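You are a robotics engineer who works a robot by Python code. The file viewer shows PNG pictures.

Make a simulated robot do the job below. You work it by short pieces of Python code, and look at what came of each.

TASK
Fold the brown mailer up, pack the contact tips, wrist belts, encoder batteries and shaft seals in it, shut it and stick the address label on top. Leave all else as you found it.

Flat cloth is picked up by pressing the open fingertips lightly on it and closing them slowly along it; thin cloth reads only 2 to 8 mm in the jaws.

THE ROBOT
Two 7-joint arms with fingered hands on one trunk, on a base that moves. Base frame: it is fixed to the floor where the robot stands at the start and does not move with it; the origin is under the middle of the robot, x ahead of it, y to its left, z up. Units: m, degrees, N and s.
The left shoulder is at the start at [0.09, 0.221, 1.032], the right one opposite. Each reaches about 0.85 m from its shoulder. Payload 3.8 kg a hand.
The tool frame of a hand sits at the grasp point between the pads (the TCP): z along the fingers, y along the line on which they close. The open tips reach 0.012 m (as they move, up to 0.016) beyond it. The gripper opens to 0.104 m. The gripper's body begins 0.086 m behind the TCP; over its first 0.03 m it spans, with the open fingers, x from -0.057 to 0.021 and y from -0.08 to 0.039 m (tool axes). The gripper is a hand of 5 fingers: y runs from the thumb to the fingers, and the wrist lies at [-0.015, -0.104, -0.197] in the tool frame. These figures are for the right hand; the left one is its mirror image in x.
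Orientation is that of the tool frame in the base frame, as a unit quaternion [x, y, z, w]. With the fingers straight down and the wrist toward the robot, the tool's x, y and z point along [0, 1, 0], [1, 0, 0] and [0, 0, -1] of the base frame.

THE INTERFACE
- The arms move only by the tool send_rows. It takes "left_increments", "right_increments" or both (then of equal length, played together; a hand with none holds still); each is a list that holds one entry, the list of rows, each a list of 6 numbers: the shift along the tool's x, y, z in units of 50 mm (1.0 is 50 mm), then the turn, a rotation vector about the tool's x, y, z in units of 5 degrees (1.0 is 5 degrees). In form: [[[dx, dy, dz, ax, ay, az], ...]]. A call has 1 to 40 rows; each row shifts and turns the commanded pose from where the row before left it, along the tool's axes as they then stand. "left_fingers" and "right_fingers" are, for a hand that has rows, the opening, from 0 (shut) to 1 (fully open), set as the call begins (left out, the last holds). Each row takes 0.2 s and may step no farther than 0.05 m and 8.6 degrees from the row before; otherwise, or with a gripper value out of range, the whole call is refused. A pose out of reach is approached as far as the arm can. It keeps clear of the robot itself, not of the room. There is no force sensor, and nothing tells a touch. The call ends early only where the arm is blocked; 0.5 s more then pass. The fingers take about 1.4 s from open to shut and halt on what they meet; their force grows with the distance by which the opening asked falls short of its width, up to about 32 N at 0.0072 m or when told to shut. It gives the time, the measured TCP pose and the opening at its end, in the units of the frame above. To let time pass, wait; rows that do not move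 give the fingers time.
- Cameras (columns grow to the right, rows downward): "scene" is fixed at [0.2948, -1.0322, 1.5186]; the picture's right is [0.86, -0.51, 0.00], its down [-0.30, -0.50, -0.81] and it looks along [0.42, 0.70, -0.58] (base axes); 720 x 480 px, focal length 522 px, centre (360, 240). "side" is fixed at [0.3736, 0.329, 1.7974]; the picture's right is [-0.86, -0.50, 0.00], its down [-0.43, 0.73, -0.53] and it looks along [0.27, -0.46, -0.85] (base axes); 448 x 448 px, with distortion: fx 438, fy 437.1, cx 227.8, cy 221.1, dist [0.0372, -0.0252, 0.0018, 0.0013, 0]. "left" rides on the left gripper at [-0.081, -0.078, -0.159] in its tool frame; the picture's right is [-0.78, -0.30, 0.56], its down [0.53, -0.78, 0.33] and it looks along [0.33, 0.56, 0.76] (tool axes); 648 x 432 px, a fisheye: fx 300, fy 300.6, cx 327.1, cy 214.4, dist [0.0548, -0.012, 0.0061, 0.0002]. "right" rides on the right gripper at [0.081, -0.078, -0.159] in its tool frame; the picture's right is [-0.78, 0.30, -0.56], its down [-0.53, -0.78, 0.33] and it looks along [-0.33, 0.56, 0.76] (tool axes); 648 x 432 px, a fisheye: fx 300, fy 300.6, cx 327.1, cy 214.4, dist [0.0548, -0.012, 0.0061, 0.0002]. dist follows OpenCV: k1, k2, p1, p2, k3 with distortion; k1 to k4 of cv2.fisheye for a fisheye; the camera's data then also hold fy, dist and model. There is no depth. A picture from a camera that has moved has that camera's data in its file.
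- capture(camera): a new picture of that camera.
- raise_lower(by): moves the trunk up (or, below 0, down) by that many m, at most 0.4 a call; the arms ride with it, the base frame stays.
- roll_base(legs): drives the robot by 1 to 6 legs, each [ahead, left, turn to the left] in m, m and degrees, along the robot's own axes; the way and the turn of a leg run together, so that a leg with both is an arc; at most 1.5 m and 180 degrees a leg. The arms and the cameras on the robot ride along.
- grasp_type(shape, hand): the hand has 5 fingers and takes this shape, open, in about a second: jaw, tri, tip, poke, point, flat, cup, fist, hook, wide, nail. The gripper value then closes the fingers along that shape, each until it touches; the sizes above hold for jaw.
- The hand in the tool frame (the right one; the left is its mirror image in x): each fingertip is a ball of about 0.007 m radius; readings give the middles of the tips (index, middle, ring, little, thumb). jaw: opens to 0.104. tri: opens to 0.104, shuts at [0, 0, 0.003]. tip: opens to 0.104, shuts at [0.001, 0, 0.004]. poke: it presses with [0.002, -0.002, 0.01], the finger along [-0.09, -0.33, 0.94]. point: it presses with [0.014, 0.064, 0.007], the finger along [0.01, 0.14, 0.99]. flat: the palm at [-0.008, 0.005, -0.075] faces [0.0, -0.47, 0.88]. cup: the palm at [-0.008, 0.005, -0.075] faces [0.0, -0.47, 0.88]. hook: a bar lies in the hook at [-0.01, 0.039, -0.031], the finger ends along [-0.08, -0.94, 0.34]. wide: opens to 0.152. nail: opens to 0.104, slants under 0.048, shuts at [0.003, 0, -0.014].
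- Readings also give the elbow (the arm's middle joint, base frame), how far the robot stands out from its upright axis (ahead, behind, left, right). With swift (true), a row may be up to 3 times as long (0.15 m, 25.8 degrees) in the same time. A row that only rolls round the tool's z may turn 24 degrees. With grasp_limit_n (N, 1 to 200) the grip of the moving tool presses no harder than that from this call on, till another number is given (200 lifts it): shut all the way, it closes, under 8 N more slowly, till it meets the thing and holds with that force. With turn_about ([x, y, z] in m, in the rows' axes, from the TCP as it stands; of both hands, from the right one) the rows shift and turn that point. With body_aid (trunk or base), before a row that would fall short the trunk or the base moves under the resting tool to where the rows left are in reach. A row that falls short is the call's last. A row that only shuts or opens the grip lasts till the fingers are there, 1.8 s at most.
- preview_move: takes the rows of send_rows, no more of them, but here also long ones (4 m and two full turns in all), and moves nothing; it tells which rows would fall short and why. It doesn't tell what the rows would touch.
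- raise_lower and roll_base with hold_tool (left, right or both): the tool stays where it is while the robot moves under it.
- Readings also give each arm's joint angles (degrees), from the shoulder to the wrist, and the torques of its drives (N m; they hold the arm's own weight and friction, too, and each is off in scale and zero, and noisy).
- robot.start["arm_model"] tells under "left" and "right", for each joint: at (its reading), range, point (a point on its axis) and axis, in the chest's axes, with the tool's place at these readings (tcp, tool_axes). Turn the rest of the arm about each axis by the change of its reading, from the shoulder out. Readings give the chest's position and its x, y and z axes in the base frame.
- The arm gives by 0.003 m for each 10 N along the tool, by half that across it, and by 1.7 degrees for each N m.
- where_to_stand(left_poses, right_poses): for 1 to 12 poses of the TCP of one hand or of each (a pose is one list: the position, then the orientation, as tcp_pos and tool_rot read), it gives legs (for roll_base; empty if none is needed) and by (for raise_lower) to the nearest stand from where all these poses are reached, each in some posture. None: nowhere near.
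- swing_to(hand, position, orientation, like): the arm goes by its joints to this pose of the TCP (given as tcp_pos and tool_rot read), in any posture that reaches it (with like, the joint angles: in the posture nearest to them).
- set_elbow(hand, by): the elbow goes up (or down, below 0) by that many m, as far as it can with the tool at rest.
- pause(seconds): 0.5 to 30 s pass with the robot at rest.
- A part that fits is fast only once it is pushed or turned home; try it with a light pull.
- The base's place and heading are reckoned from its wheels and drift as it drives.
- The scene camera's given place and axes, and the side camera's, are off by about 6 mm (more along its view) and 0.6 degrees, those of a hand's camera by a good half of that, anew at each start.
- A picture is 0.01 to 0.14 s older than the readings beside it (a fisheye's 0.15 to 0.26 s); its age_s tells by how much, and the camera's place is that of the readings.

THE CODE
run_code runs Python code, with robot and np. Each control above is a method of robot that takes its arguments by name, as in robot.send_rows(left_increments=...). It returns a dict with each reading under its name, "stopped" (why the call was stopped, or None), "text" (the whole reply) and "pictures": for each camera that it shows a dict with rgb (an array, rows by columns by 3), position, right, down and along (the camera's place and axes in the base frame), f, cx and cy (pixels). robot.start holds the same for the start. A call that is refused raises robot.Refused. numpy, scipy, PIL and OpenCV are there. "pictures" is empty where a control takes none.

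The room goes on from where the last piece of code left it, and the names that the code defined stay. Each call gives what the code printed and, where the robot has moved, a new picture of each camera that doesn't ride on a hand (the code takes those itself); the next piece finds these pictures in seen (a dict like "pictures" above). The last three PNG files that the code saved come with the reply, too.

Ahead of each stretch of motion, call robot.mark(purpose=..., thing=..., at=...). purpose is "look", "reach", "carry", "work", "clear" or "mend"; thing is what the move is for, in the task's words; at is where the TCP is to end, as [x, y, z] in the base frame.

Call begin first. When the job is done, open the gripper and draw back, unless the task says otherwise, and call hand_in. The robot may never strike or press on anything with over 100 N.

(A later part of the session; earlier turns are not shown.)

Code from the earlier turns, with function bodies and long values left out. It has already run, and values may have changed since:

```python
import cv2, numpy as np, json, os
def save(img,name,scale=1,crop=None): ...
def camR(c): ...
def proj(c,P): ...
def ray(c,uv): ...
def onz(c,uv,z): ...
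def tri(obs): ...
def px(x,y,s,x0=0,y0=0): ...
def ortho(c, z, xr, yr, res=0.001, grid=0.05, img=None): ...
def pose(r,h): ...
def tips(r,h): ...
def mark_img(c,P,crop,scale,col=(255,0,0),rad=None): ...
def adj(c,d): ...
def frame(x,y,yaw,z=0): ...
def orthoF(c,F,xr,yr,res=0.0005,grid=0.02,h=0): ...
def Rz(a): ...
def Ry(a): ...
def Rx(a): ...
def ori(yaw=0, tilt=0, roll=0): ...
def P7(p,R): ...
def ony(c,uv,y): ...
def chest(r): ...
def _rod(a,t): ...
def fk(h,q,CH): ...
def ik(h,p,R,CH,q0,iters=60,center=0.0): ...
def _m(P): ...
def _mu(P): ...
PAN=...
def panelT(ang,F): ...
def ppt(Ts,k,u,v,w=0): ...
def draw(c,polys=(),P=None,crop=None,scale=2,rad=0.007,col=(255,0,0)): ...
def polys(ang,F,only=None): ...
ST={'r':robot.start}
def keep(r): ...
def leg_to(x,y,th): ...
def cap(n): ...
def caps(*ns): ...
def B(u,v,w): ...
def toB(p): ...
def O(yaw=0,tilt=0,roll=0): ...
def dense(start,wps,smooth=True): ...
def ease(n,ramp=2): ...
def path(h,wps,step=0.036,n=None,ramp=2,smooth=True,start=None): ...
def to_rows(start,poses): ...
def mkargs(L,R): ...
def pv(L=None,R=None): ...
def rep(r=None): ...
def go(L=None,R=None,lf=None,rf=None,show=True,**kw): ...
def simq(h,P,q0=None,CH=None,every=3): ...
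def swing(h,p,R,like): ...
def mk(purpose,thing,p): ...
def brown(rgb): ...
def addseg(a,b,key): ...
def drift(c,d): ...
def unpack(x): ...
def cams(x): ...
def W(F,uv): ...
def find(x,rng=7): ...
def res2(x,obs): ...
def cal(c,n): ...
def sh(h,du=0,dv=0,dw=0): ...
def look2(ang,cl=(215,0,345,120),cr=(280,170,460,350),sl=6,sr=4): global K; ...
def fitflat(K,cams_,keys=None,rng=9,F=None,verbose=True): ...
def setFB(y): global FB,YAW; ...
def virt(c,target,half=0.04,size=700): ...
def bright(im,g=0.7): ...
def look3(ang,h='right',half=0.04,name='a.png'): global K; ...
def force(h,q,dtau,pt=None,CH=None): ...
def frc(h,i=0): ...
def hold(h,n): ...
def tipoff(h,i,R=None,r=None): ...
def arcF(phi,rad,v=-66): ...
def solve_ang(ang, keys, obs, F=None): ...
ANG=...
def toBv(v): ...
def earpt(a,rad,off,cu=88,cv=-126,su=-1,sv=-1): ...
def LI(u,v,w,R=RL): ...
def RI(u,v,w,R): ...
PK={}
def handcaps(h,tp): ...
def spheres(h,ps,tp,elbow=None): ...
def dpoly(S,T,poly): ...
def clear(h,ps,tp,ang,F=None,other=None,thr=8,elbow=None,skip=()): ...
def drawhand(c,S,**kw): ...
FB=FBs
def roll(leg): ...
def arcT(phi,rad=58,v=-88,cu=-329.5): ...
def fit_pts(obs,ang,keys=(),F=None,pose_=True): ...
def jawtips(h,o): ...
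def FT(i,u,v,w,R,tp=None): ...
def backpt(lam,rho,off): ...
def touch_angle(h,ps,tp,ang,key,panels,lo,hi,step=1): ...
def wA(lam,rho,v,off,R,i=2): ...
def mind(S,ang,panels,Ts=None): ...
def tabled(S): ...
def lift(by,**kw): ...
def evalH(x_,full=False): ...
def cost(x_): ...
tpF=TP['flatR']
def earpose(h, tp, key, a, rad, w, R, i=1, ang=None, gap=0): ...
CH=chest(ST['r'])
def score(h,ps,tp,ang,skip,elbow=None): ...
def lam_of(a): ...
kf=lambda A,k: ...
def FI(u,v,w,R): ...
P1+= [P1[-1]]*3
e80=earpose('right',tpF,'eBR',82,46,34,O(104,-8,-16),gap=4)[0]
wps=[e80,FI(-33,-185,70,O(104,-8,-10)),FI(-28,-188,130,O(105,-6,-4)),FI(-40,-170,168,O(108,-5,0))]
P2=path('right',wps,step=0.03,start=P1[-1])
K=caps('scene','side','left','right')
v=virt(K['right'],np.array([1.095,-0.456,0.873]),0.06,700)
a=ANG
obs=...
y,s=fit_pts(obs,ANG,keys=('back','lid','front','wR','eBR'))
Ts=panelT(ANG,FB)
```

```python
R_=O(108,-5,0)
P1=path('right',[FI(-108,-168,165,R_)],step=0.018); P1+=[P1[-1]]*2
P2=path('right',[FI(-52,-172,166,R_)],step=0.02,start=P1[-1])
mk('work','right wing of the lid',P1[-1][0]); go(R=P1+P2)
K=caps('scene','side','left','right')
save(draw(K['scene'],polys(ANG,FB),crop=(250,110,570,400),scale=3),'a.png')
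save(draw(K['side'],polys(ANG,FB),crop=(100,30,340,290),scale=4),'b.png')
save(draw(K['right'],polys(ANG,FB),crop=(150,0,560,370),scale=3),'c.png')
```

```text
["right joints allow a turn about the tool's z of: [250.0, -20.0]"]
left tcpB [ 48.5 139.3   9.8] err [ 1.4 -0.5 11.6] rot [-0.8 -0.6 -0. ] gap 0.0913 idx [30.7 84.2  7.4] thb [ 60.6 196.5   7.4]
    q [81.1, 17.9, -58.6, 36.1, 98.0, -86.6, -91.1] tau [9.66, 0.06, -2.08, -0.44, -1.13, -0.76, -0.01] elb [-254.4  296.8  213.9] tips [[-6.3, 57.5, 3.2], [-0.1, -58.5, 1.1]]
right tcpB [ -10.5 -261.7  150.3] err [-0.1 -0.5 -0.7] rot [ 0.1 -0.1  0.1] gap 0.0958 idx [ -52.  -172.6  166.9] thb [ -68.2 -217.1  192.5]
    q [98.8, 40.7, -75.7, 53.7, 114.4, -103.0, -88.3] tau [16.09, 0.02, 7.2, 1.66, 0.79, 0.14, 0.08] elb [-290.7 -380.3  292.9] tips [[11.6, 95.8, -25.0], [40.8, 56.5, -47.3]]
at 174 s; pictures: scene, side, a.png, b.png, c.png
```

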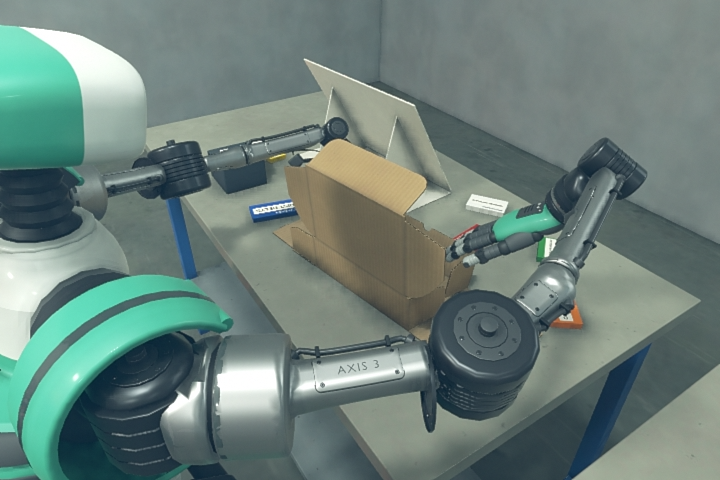

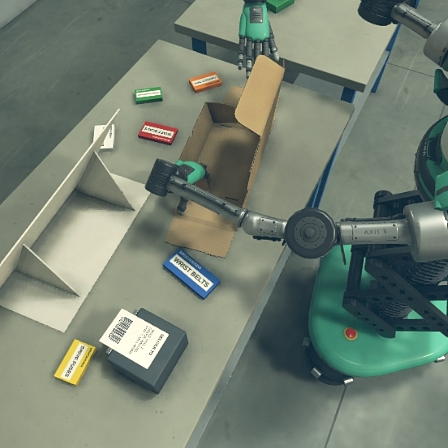

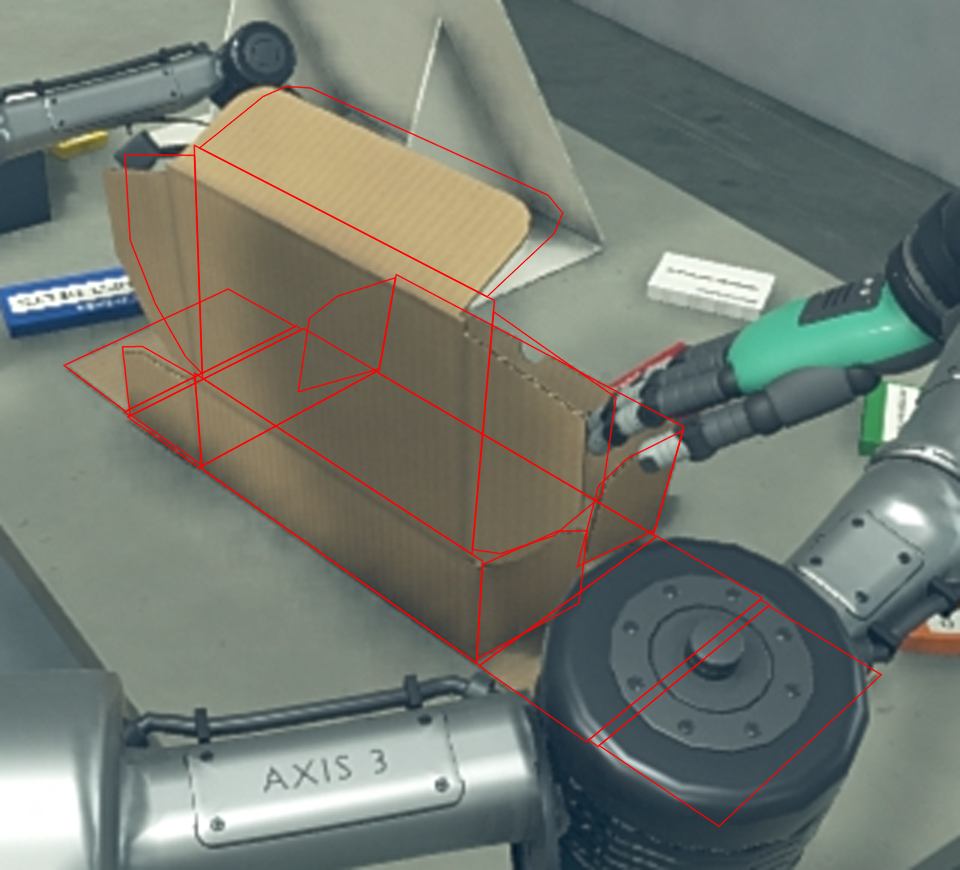

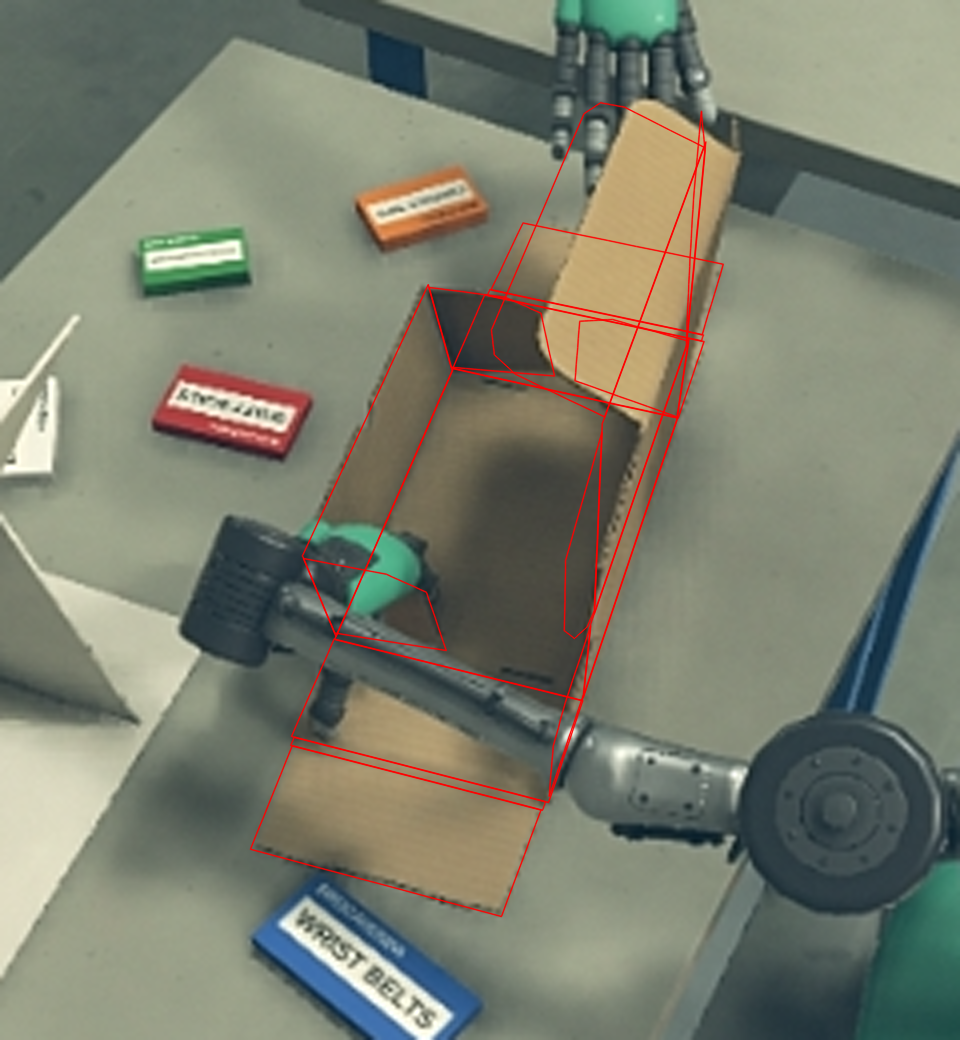

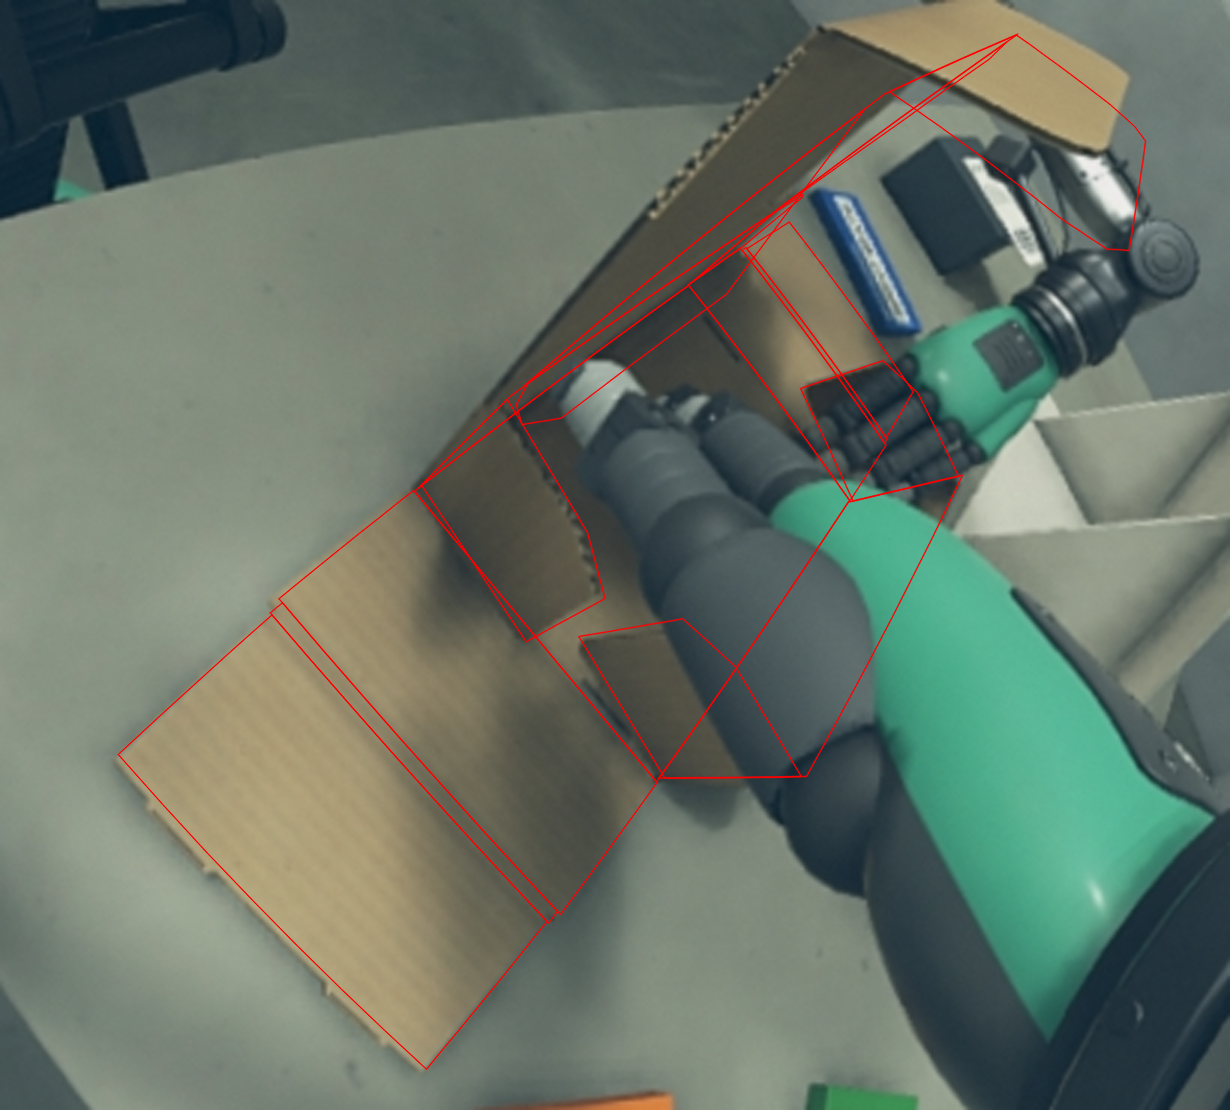

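```python
obs=[(K['scene'],'iR',80,-293,px(879,675,3,250,110)),(K['scene'],'iL',-80,293,px(66,365,3,250,110)),
 (K['side'],'iL',80,293,px(251,848,4,100,30)),(K['side'],'iL',-80,293,px(501,916,4,100,30)),(K['right'],'iR',-80,-293,px(118,758,3,150,0)),(K['right'],'iR',80,-293,px(426,1069,3,150,0)),
 (K['side'],'lid',-329.5,118,px(641,424,4,100,30)),(K['scene'],'lid',-329.5,-118,px(465,311,3,250,110)),(K['side'],'lid',-329.5,-118,px(740,153,4,100,30)),(K['side'],'front',164.5,-126,px(427,286,4,100,30)),(K['scene'],'front',164.5,-126,px(684,429,3,250,110)),
 (K['scene'],'wR',-298,-188,px(587,417,3,250,110)),(K['right'],'wR',-298,-188,px(650,213,3,150,0)),(K['right'],'lid',-329.5,-118,px(822,27,3,150,0)),(K['scene'],'back',-164.5,-126,px(478,568,3,250,110)),(K['right'],'eBR',-146,-206,px(596,592,3,150,0)),(K['right'],'eBR',-88,-206,px(532,634,3,150,0)),(K['scene'],'wL',-298,188,px(104,172,3,250,110))]
y,s=fit_pts(obs,dict(ANG,back=84),keys=('back','lid','front','wR','eBR','wL'))
setFB(y); ANG.update(s)
Ts=panelT(ANG,FB)
for pt in PAN['wR'][3]: print(toB(ppt(Ts,'wR',*pt)))
save(draw(K['right'],polys(ANG,FB),crop=(150,0,560,370),scale=3),'b.png')
```

```text
[ 0.7594 -0.3564 13.2055 84.6443  0.9498 79.1681  9.8037 80.4323 -0.1625] [ 1.1 -0.  -0.7  0.3  0.1 -0.1  0.4 -0.3 -0.7 -0.3 -0.3  0.7  0.3  1.9  0.5  2.4  0.2 -1.2  0.4 -0.7  0.1 -0.6  0.7  0.1  1.2 -1.5  0.8  0.4 -0.4 -0.4  1.7
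 -1.4 -1.4  2.1 -1.1 -2.2]
[ -92.2 -118.    83.1]
[ -89.7 -134.8   88.3]
[ -86.7 -164.3  115.7]
[ -85.7 -187.   152.9]
[ -90.3 -187.   213.7]
[-104.1 -118.   237.7]
at 174 s; pictures: b.png
```

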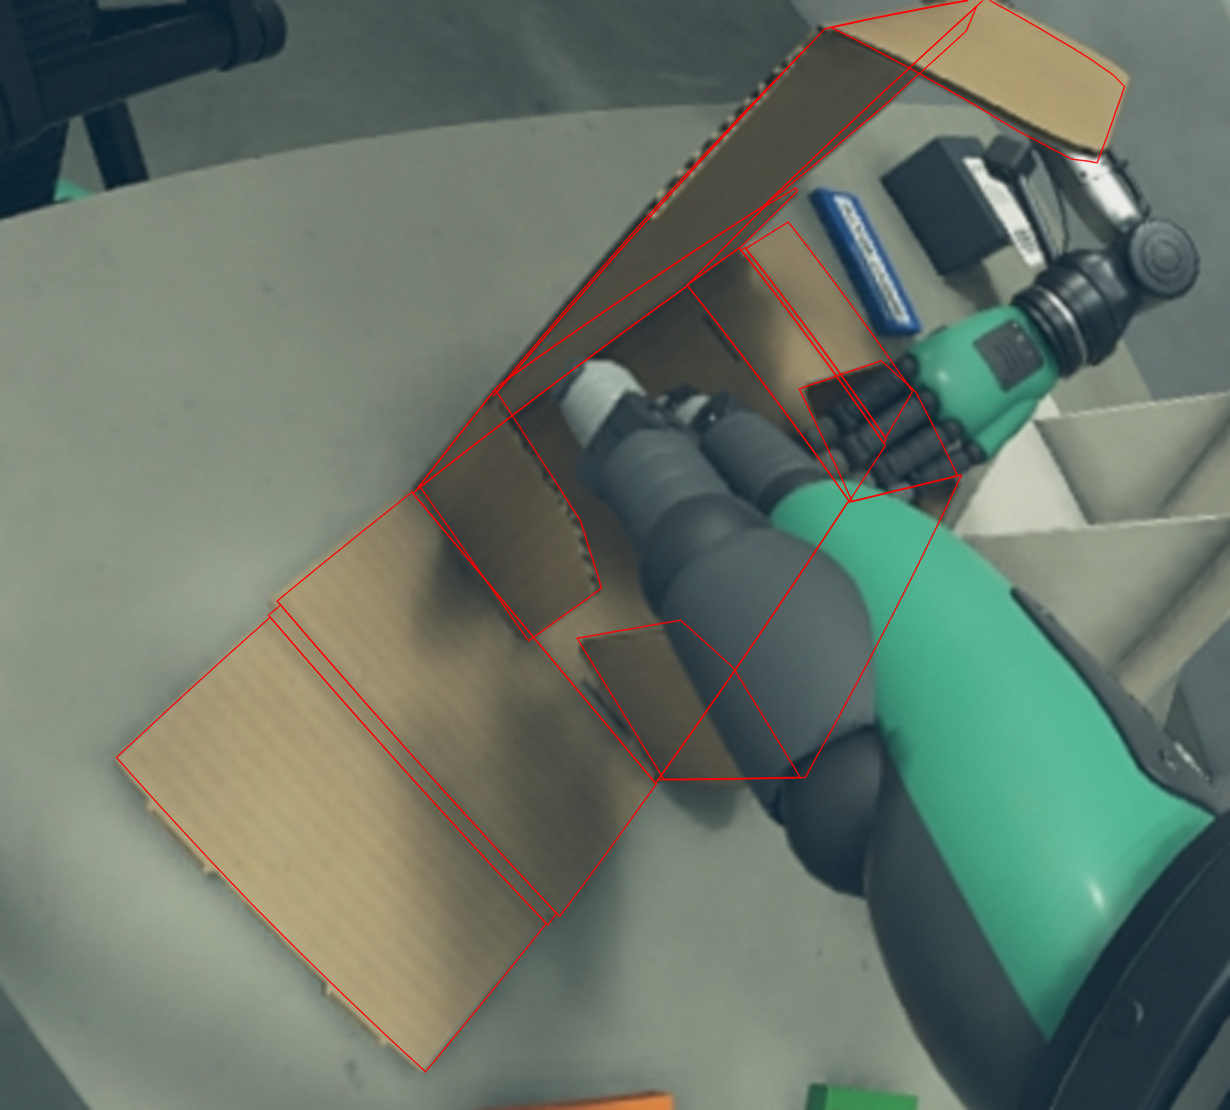

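```python
ANG={k:float(v) for k,v in ANG.items()}
for k,v in PK.items(): print(k,[toB(np.array(p)).round().tolist() for p in v])
Ts=panelT(ANG,FB)
print('eFL',[toB(ppt(Ts,'eFL',*p)).round().tolist() for p in PAN['eFL'][3]])
save(draw(K['left'],polys(ANG,FB,only=['eFL','front','base']),crop=(150,100,450,400),scale=3),'a.png')
def tipF(a,F=None):
    F=FB if F is None else F; R=_rod(np.array([0,-1.,0]),np.radians(a)); h=np.array([-.0865,0,-.002]); M=np.eye(4); M[:3,:3]=R; M[:3,3]=h-R@h; return F@M
def carry(ps,F0,F1):
    M=F1@np.linalg.inv(F0); return (M[:3,:3]@ps[0]+M[:3,3],M[:3,:3]@ps[1])
qL=ST['r']['left_joint angles']
pin=(B(36,128,50),O(-92,3,0))
for a in (0,6,13):
    ps=carry(pin,FB,tipF(a)); qL,ep,er,pts=ik('left',*ps,CH,qL,center=0.03)
    print(a,toB(ps[0]),np.round(qL),round(ep*1000,1),toB(pts[3]),clear('left',ps,jawtips('left',0.03),ANG,F=tipF(a),thr=25,elbow=pts[3]))
for v_,hd in ((112,-100),(112,-92),(50,-100)):
    ps=(B(35,v_,10),O(hd,1,4)); qL,ep,er,pts=ik('left',*ps,CH,qL,center=0.03)
    print(v_,np.round(qL),round(ep*1000,1),toB(pts[3]),clear('left',ps,jawtips('left',1),ANG,thr=25,elbow=pts[3]))
```

```text
red [[268.0, -17.0, 10.0], [267.0, -72.0, 10.0], [167.0, -70.0, 12.0], [168.0, -17.0, 10.0]]
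orange [[173.0, -236.0, 10.0], [208.0, -274.0, 12.0], [140.0, -335.0, 13.0], [102.0, -294.0, 14.0]]
green [[327.0, -140.0, 12.0], [350.0, -183.0, 13.0], [277.0, -218.0, 13.0], [254.0, -177.0, 11.0]]
white [[363.0, 70.0, 14.0], [401.0, -12.0, 11.0], [348.0, -32.0, 13.0], [314.0, 49.0, 13.0]]
blue [[54.0, 347.0, 8.0], [28.0, 297.0, 14.0], [-89.0, 350.0, 16.0], [-65.0, 399.0, 12.0]]
eFL [[85.0, 126.0, 3.0], [7.0, 129.0, 18.0], [18.0, 129.0, 75.0], [43.0, 128.0, 83.0], [99.0, 126.0, 76.0]]
0 [ 36. 128.  50.] [ 81.  23. -57.  48.  99. -85. -73.] 0.0 [-263.3  321.9  213.9] front:rngD23,litP20,litD11 eFL:idxP22,idxD1,midD1,rngP24,rngD2,litP16,litD3,thbB20,thb-1
6 [ 29.9 128.   62.5] [ 78.  29. -57.  62.  98. -80. -69.] 0.0 [-277.8  352.1  205.9] front:rngD23,litP20,litD11 eFL:idxP22,idxD1,midD1,rngP24,rngD2,litP16,litD3,thbB20,thb-1
13 [ 21.2 128.   76.2] [ 76.  35. -56.  74.  96. -75. -67.] 0.0 [-294.9  380.   200.4] front:rngD23,litP20,litD11 eFL:idxP22,idxD1,midD1,rngP24,rngD2,litP16,litD3,thbB20,thb-1
112 [ 79.  20. -60.  46.  98. -83. -82.] 0.0 [-262.   307.3  202.1] base:idxD0,midD0,rngD5 front:litP20,litD17,palm24 eFL:palm12,thbB11,thb21 sL:thb-1 table:thb0
112 [ 76.  24. -60.  54.  96. -78. -72.] 0.0 [-271.1  327.   193.6] base:idxD0,midD0,rngD5 front:rngD18,litP14,litD9,palm22 eFL:palm12,thbB11,thb21 wL:cam20 sL:thb-1 table:thb0
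50 [ 80.  13. -61.  43.  96. -80. -79.] 0.0 [-253.6  270.9  204.2] base:idxD0,midD0,rngD5,thb-1 front:litP20,litD17,palm24 eFL:thbB16,thb11 wL:fore-6 sL:thb12 table:thb0
at 174 s; pictures: a.png
```

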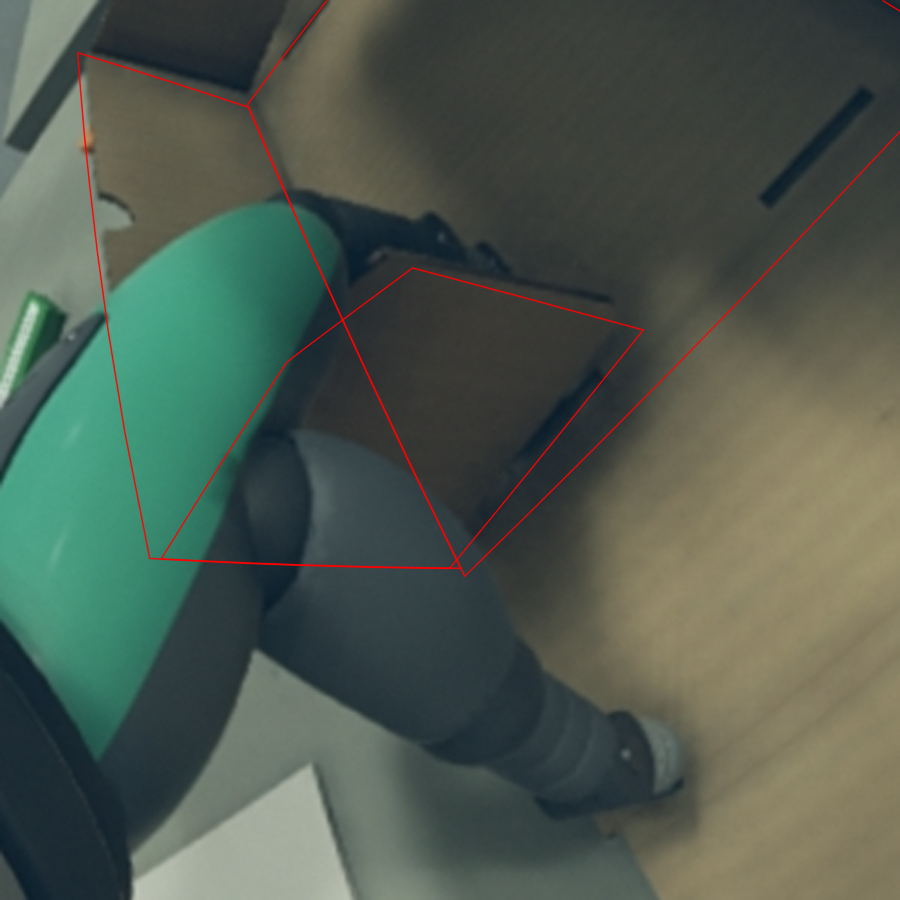

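```python
ANG.update(solve_ang(ANG,['eFL'],[(K['left'],'eFL',88,206,px(612,300,3,150,100)),(K['left'],'eFL',146,206,px(385,251,3,150,100))]))
def packclear(h,ps,tp,names=None):
    S,Nn=spheres(h,ps,tp); out=[]
    for k,v in PK.items():
        if names is not None and k not in names: continue
        v=np.array(v); T=np.eye(4); T[2,3]=0.874; T[1,3]=0.004
        d=dpoly(S,T,(v[:,:2]*1000).tolist())
        if d.min()<30: out.append('%s:%s%d'%(k,Nn[d.argmin()],d.min()))
    return ' '.join(out)
def sideang(sd,t1,phi):
    x='R' if sd<0 else 'L'; return {'s'+x:t1,'r'+x:(phi-t1)/2,'i'+x:(phi-t1)/2}
def sidepose(h,tp,sd,t1,phi,rho,u,R,i=1,gap=0,ang=None):
    an=dict(ANG if ang is None else ang,**sideang(sd,t1,phi)); key='iR' if sd<0 else 'iL'; T=panelT(an,FB)[key]; n=T[:3,2]
    p=(T@np.array([u/1000,sd*(215+rho)/1000,-0.05,1]))[:3]-R@tp[i]
    for it in range(20):
        S,Nn=spheres(h,(p,R),tp); m=np.array([x[:3] in('idx','mid','rng','lit') for x in Nn]); d=dpoly(S[m],T,PAN[key][3]); p=p+n*(d.min()-gap)/1000
        if abs(d.min()-gap)<0.05: break
    return (p,R),Nn[m][d.argmin()],an
qR=ST['r']['right_joint angles']; Rs=O(80,8,0)
for ps in (FT(1,40,-318,30,Rs),FT(1,42,-312,7,Rs),FT(1,42,-268,7,Rs)):
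    qR,ep,er,pts=ik('right',*ps,CH,qR,center=0.03); print(toB(ps[0]),np.round(qR),round(ep*1000,1),clear('right',ps,tpF,ANG,F=tipF(13),thr=15,elbow=pts[3]),packclear('right',ps,tpF))
for t1,phi,rho,hd,tl in [(15,20,52,82,8),(30,42,52,84,8),(50,66,52,86,8),(70,90,52,88,5),(88,112,52,90,0)]:
    ps,nm,an=sidepose('right',tpF,-1,t1,phi,rho,35,O(hd,tl,0))
    qR,ep,er,pts=ik('right',*ps,CH,qR,center=0.03); print(t1,nm,toB(ps[0]+ps[1]@tpF[1]),np.round(qR),round(ep*1000,1),clear('right',ps,tpF,an,thr=15,elbow=pts[3]),packclear('right',ps,tpF))
tpJ=jawtips('right',0.5); hl=(B(38,110,10),O(-98,1,4))
for t1,phi,rho,hd,tl in [(75,90,52,90,35),(90,115,50,90,35),(90,135,48,90,32),(90,160,46,90,28),(90,180,44,90,22),(90,200,47,90,15),(90,215,52,90,8),(90,226,58,90,4)]:
    ps,nm,an=sidepose('right',tpJ,-1,t1,phi,rho,36,O(hd,tl,0))
    qR,ep,er,pts=ik('right',*ps,CH,qR,center=0.03); print(phi,nm,toB(ps[0]),toB(ps[0]+ps[1]@tpJ[1]),'thb',toB(ps[0]+ps[1]@tpJ[4]),np.round(qR),round(ep*1000,1),clear('right',ps,tpJ,an,thr=12,elbow=pts[3],other=(hl,jawtips('left',1))))
```

```text
{'eFL': np.float64(94.8)} [ 2.5  0.8  2.6 -4.8]
[  12.2 -417.4   -4.5] [  87.   33.  -66.    3.  114.  -97. -111.] 18.1  
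[  14.2 -411.4  -27.5] [  84.   32.  -59.    3.  107.  -96. -112.] 20.7 table:midD1 
[  14.2 -367.4  -27.5] [  81.   32.  -56.   11.  106.  -92. -106.] 0.4 iR:idxP9,idxD-8,midP1,midD-7,rngP10,rngD3,litD15,thb13 table:midD1 orange:litD21
15 midD [  35.  -267.9   21. ] [  81.   35.  -54.   16.  105.  -94. -104.] 0.1 iR:idxP8,idxD1,midP5,midD0,rngD9 
30 midD [  35.  -248.    71.6] [ 81.  40. -52.  31. 106. -96. -95.] 0.0 iR:idxP14,idxD2,midP10,midD0,rngD6 
50 midD [  35.  -213.2  110.4] [ 82.  40. -52.  39. 106. -97. -87.] 0.0 iR:idxD8,midD0,rngD9 
70 midD [  35.  -166.5  133.6] [ 84.  39. -54.  47. 106. -96. -79.] 0.0 iR:idxD10,midD0,rngD10 
88 midD [  35.  -119.5  138.1] [ 87.  36. -58.  51. 103. -95. -74.] 0.0 iR:idxD11,midD0,rngD9 
90 midD [  25.  -191.2  123.3] [  36.  -159.6  135.7] thb [  25.  -215.3   98.5] [ 76.  33. -41.  41. 123. -95. -84.] 0.0 iR:idxD0,midP12,midD0,rngD1,litD11
115 midD [  25.  -146.2  123.3] [  36.  -114.6  135.7] thb [  25.  -170.3   98.5] [ 72.  31. -39.  48. 120. -89. -80.] 0.0 iR:idxD0,midD0,rngD3
135 midD [  25. -131.  116.] [ 36.  -98.8 126.7] thb [  25.  -156.4   92.4] [ 72.  30. -39.  51. 117. -88. -78.] 0.0 iR:idxD0,midD0,rngD4
160 midD [  25.  -117.7  101.6] [ 36.  -84.8 110. ] thb [  25.  -144.7   79.9] [ 72.  29. -41.  53. 113. -86. -76.] 0.0 eFR:thb10 sR:thb6 rR:thb6 iR:idxD0,midD0,rngD4,thb12
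180 midD [  25.  -113.5   89.2] [ 36.  -79.9  94.1] thb [  25.  -142.6   70.4] [ 73.  28. -43.  54. 109. -85. -74.] 0.0 eFR:thb8 sR:thb4 rR:thb7 iR:idxD0,midD0,rngD4
200 midD [  25.  -109.7   75.8] [ 36.  -75.8  76.6] thb [  25.  -140.9   60.7] [ 74.  28. -47.  56. 104. -85. -71.] 0.0 eFR:thb6 sR:thb2 rR:thb8 iR:idxD0,midD0,rngD4
215 midD [  25.  -108.5   64.3] [ 36.  -74.7  61. ] thb [  25.  -141.2   53.1] [ 76.  27. -51.  57. 100. -84. -68.] 0.0 eFR:thb6 sR:thb3 rR:thb8 iR:idxD0,midD0,rngD4
226 midD [  25.  -108.8   53. ] [ 36.  -75.3  47.3] thb [  25.  -142.3   44.1] [ 77.  27. -54.  57.  97. -84. -67.] 0.0 eFR:thb7 sR:thb4 rR:thb8 iR:idxD0,midD0,rngD3
at 174 s; pictures: none, as the robot has not moved
```

```python
qR=ST['r']['right_joint angles']; Rs=O(74,0,0)
pre=FT(1,44,-316,7.5,Rs)
PR=path('right',[FT(1,5,-235,130,O(95,-4,0)),FT(1,38,-305,60,O(78,-1,0)),pre],step=0.032)
for ps in PR+[FT(1,44,-270,7.5,O(80,2,0))]:
    qR,ep,er,pts=ik('right',*ps,CH,qR,center=0.03); print(toB(ps[0]+ps[1]@tpF[1]),np.round(qR),round(ep*1000,1),clear('right',ps,tpF,ANG,thr=12,elbow=pts[3]),packclear('right',ps,tpF))
pin=(B(37,123,50),O(-94,3,0))
PL=path('left',[sh('left',0,0,22),pin],n=7)
PL=hold('left',len(PR)-7)+PL
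r=pv(PL,PR)
```

```text
[ -29.2 -164.4  159.6] [  99.   41.  -76.   52.  114. -103.  -89.] 0.0  
[ -19.4 -183.8  154.3] [  99.   41.  -76.   48.  114. -103.  -90.] 0.0  
[  -5.9 -211.2  143.1] [  98.   42.  -76.   44.  113. -102.  -91.] 0.0  
[   5.4 -235.9  129.5] [  97.   42.  -75.   40.  112. -101.  -92.] 0.0  
[  16.6 -260.9  112.3] [ 94.  44. -74.  37. 112. -98. -92.] 0.0  
[  26.9 -284.9   89.9] [ 91.  45. -72.  34. 111. -96. -93.] 0.0  
[  36.2 -302.7   65.1] [ 87.  46. -69.  33. 111. -92. -92.] 0.0  
[  40.5 -311.3   38.1] [ 84.  46. -67.  32. 110. -89. -92.] 0.0  
[  42.8 -315.    18. ] [ 81.  45. -64.  30. 109. -88. -93.] 0.0  
[  44.  -316.     7.5] [ 79.  44. -62.  30. 108. -87. -94.] 0.0 table:midD2 
[  44.  -270.     7.5] [ 80.  39. -61.  27. 107. -89. -97.] 0.0 iR:idxD3,midD0,rngD3 table:midD2 orange:litD21
every row is in reach
at 176 s; pictures: scene, side
```

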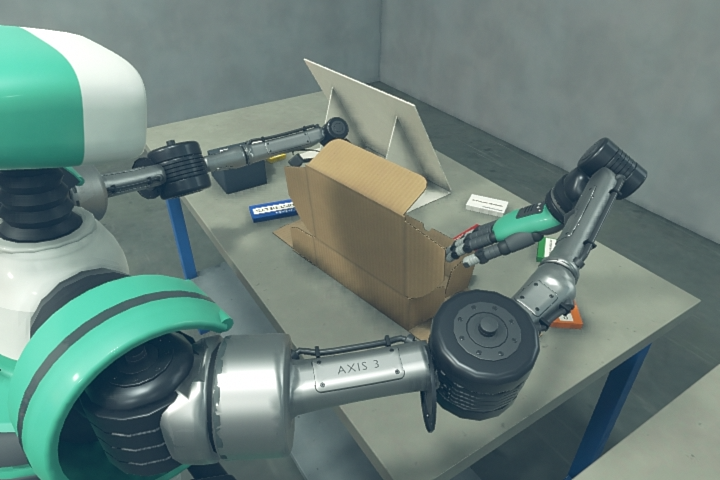

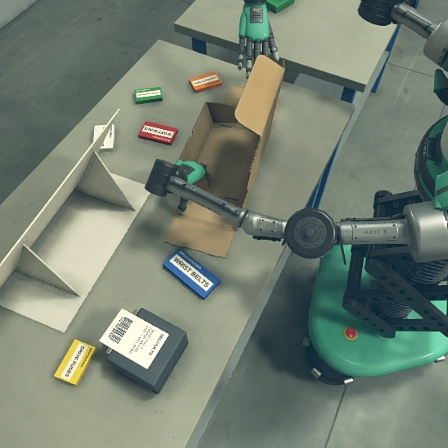

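```python
mk('reach','right side panel of the mailer',pre[0]); go(PL,PR,show=False)
mk('reach','left front ear of the mailer',pin[0]); go(lf=0.0,grasp_limit_n=20)
gap=ST['r']['left_finger_gap']
if gap<0.006:
    PT=[carry(pin,FB,tipF(15*t)) for t in ease(6,2)]
    mk('work','mailer (tip it back)',PT[-1][0]); go(L=PT)
K=caps('scene','side','left','right')
F15=tipF(15)
save(draw(K['scene'],polys(ANG,F15),crop=(220,110,600,420),scale=2),'a.png')
save(draw(K['side'],polys(ANG,F15),crop=(100,30,340,290),scale=3),'b.png')
save(np.vstack([draw(K['left'],polys(ANG,F15),scale=1),draw(K['right'],polys(ANG,F15),scale=1)]),'c.png',1.5)
```

```text
["left joints allow a turn about the tool's z of: [10.0, -200.0]", "right joints allow a turn about the tool's z of: [210.0, 0.0]"]
["left joints allow a turn about the tool's z of: [10.0, -200.0]"]
left tcpB [ 36.8 123.3  51.3] err [-0.2  0.3  1.3] rot [-0.1 -0.1 -0.3] gap 0.0 idx [ 30.5 122.   47.9] thb [ 37.9 133.5  48.3]
    q [80.8, 21.8, -56.4, 47.3, 98.4, -86.6, -74.2] tau [19.76, 0.71, 3.58, 1.58, 0.64, 0.17, -0.01] elb [-258.8  318.3  213.4] tips [[-6.2, 1.6, 3.5], [0.3, -10.4, 2.4]]
right tcpB [   2.3 -417.2  -12.8] err [-2.6 -1.6 -0.4] rot [ 0.2  0.3 -0.1] gap 0.0958 idx [  17.1 -321.4   11. ] thb [ -21.  -351.7   34.9]
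    q [81.3, 47.0, -71.7, 32.1, 116.2, -84.8, -93.7] tau [15.02, 3.63, 5.66, 2.13, 0.94, -0.04, 0.14] elb [-316.7 -406.5  228.5] tips [[12.5, 96.1, -23.5], [40.8, 56.5, -47.3]]
["left joints allow a turn about the tool's z of: [110.0, -220.0]"]
left tcpB [ 18.5 124.9  81.9] err [-0.8  1.9  1.7] rot [-0.   0.1 -0. ] gap 0.0 idx [ 13.3 123.5  77. ] thb [ 18.5 134.9  78.8]
    q [75.6, 36.2, -55.7, 76.8, 95.7, -74.8, -67.7] tau [17.82, 1.33, 5.43, 1.25, 0.49, 0.43, -0.06] elb [-295.9  383.6  199.5] tips [[-6.2, 1.6, 3.5], [-1.5, -10.1, 2.5]]
right tcpB [   2.3 -417.1  -12.7] err [-2.7 -1.5 -0.3] rot [ 0.2  0.3 -0.1] gap 0.0958 idx [  17.  -321.3   11.1] thb [ -21.  -351.6   35. ]
    q [81.3, 47.0, -71.7, 32.1, 116.2, -84.8, -93.7] tau [14.94, 4.03, 5.7, 2.4, 0.94, -0.01, 0.12] elb [-316.7 -406.5  228.5] tips [[12.5, 96.1, -23.5], [40.8, 56.5, -47.3]]
at 185 s; pictures: scene, side, a.png, b.png, c.png
```

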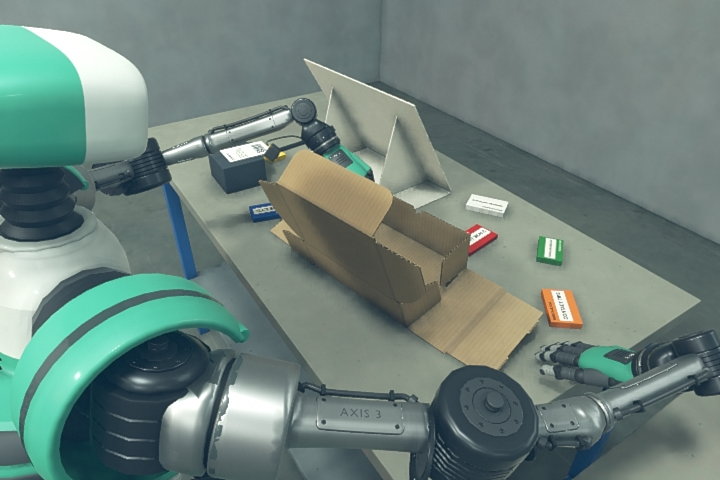

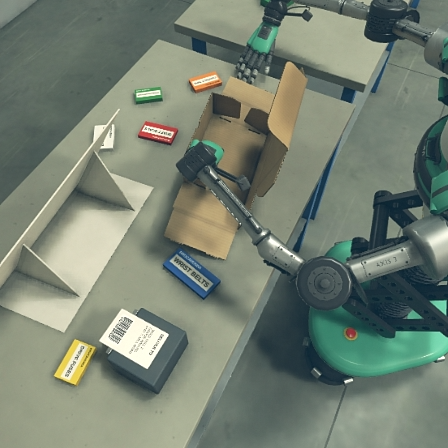

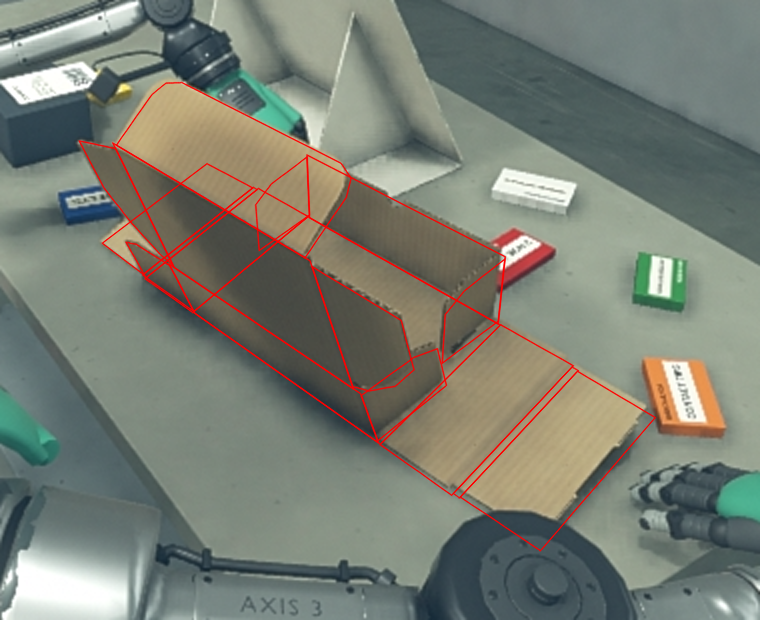

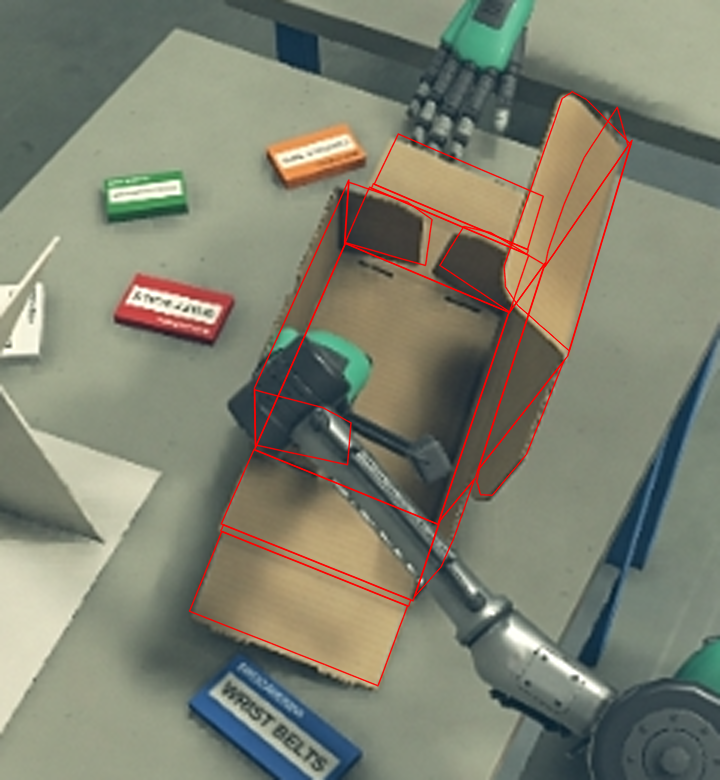

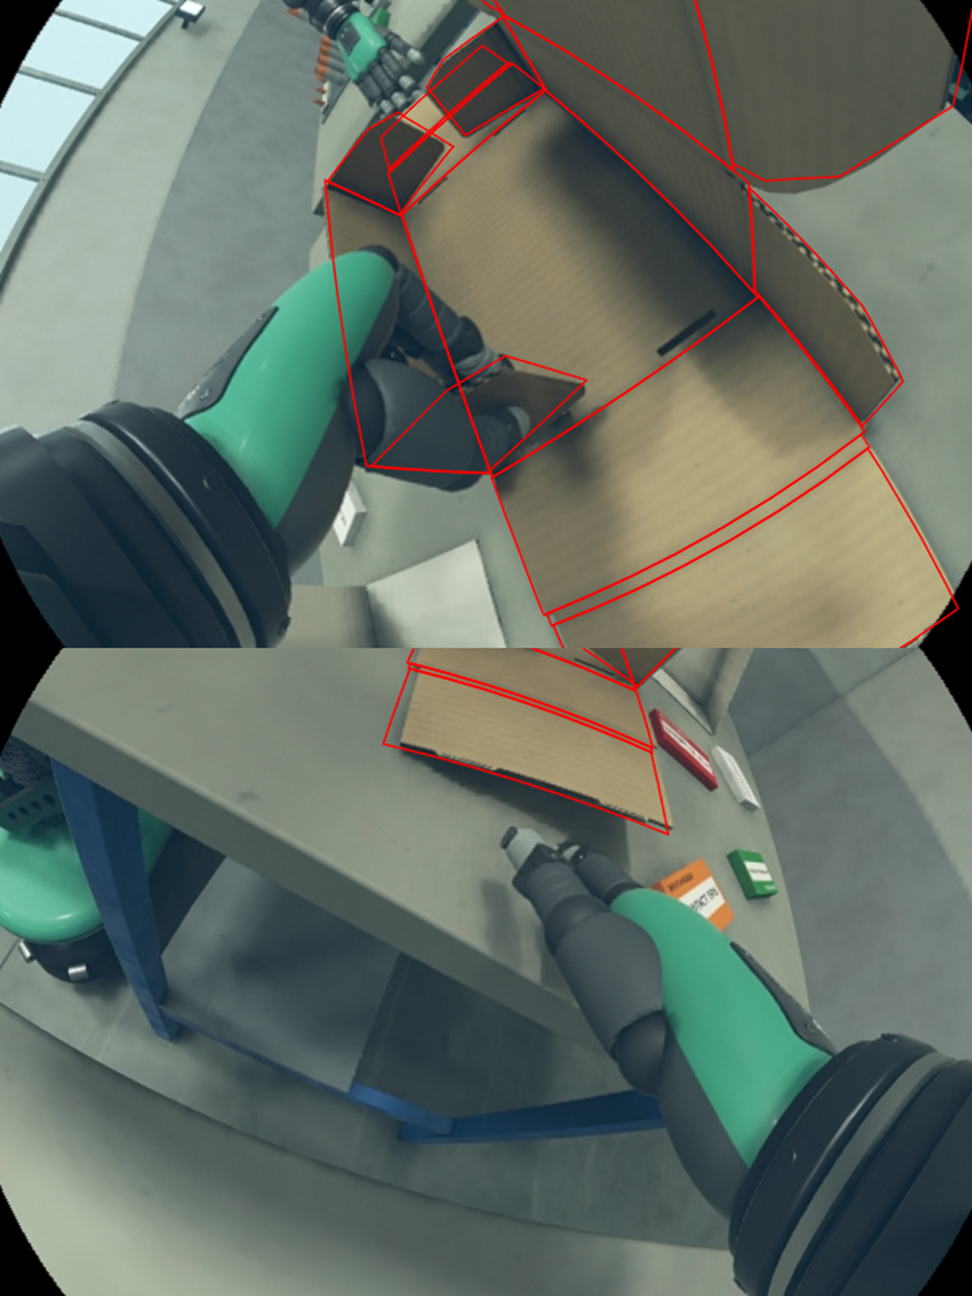

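```python
ins=FT(1,48,-257,7.5,O(82,3,0))
PR=path('right',[ins],n=6)
mk('reach','right side panel of the mailer',ins[0]); pv(R=PR); go(R=PR,show=False)
PT=[carry(pin,FB,tipF(15*(1-t)+1*t)) for t in ease(6,2)]
mk('work','mailer (set it level)',PT[-1][0]); go(L=PT)
K=caps('scene','side','left','right')
save(draw(K['scene'],polys(ANG,FB),crop=(220,110,600,420),scale=2),'a.png')
save(draw(K['side'],polys(ANG,FB),crop=(100,30,340,290),scale=4),'b.png')
save(np.vstack([draw(K['left'],polys(ANG,FB),scale=1),draw(K['right'],polys(ANG,FB),scale=1)]),'c.png',1.5)
```

```text
every row is in reach
["right joints allow a turn about the tool's z of: [210.0, 0.0]"]
["left joints allow a turn about the tool's z of: [20.0, -200.0]"]
left tcpB [ 35.  124.5  53.4] err [-1.   1.5  1.3] rot [ 0.1 -0.2 -0.1] gap 0.0 idx [ 28.5 123.   48.9] thb [ 36.  134.6  49.5]
    q [80.6, 23.5, -57.4, 50.6, 99.1, -85.3, -73.1] tau [18.67, 1.7, 3.52, 1.87, 0.47, 0.17, -0.07] elb [-264.6  325.6  214.9] tips [[-6.5, 1.7, 4.5], [0.1, -10.3, 3.4]]
right tcpB [  21.5 -363.7  -19.9] err [-1.9 -3.8 -2. ] rot [-0.3  0.3 -0.3] gap 0.0961 idx [  23.5 -268.7    8.3] thb [ -10.9 -304.2   30.1]
    q [83.0, 35.6, -70.3, 20.2, 115.0, -89.2, -101.2] tau [16.42, 1.98, 4.56, 2.27, 1.06, -0.25, 0.1] elb [-280.6 -359.6  228.1] tips [[11.8, 95.5, -23.8], [40.8, 56.5, -47.3]]
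at 189 s; pictures: scene, side, a.png, b.png, c.png
```

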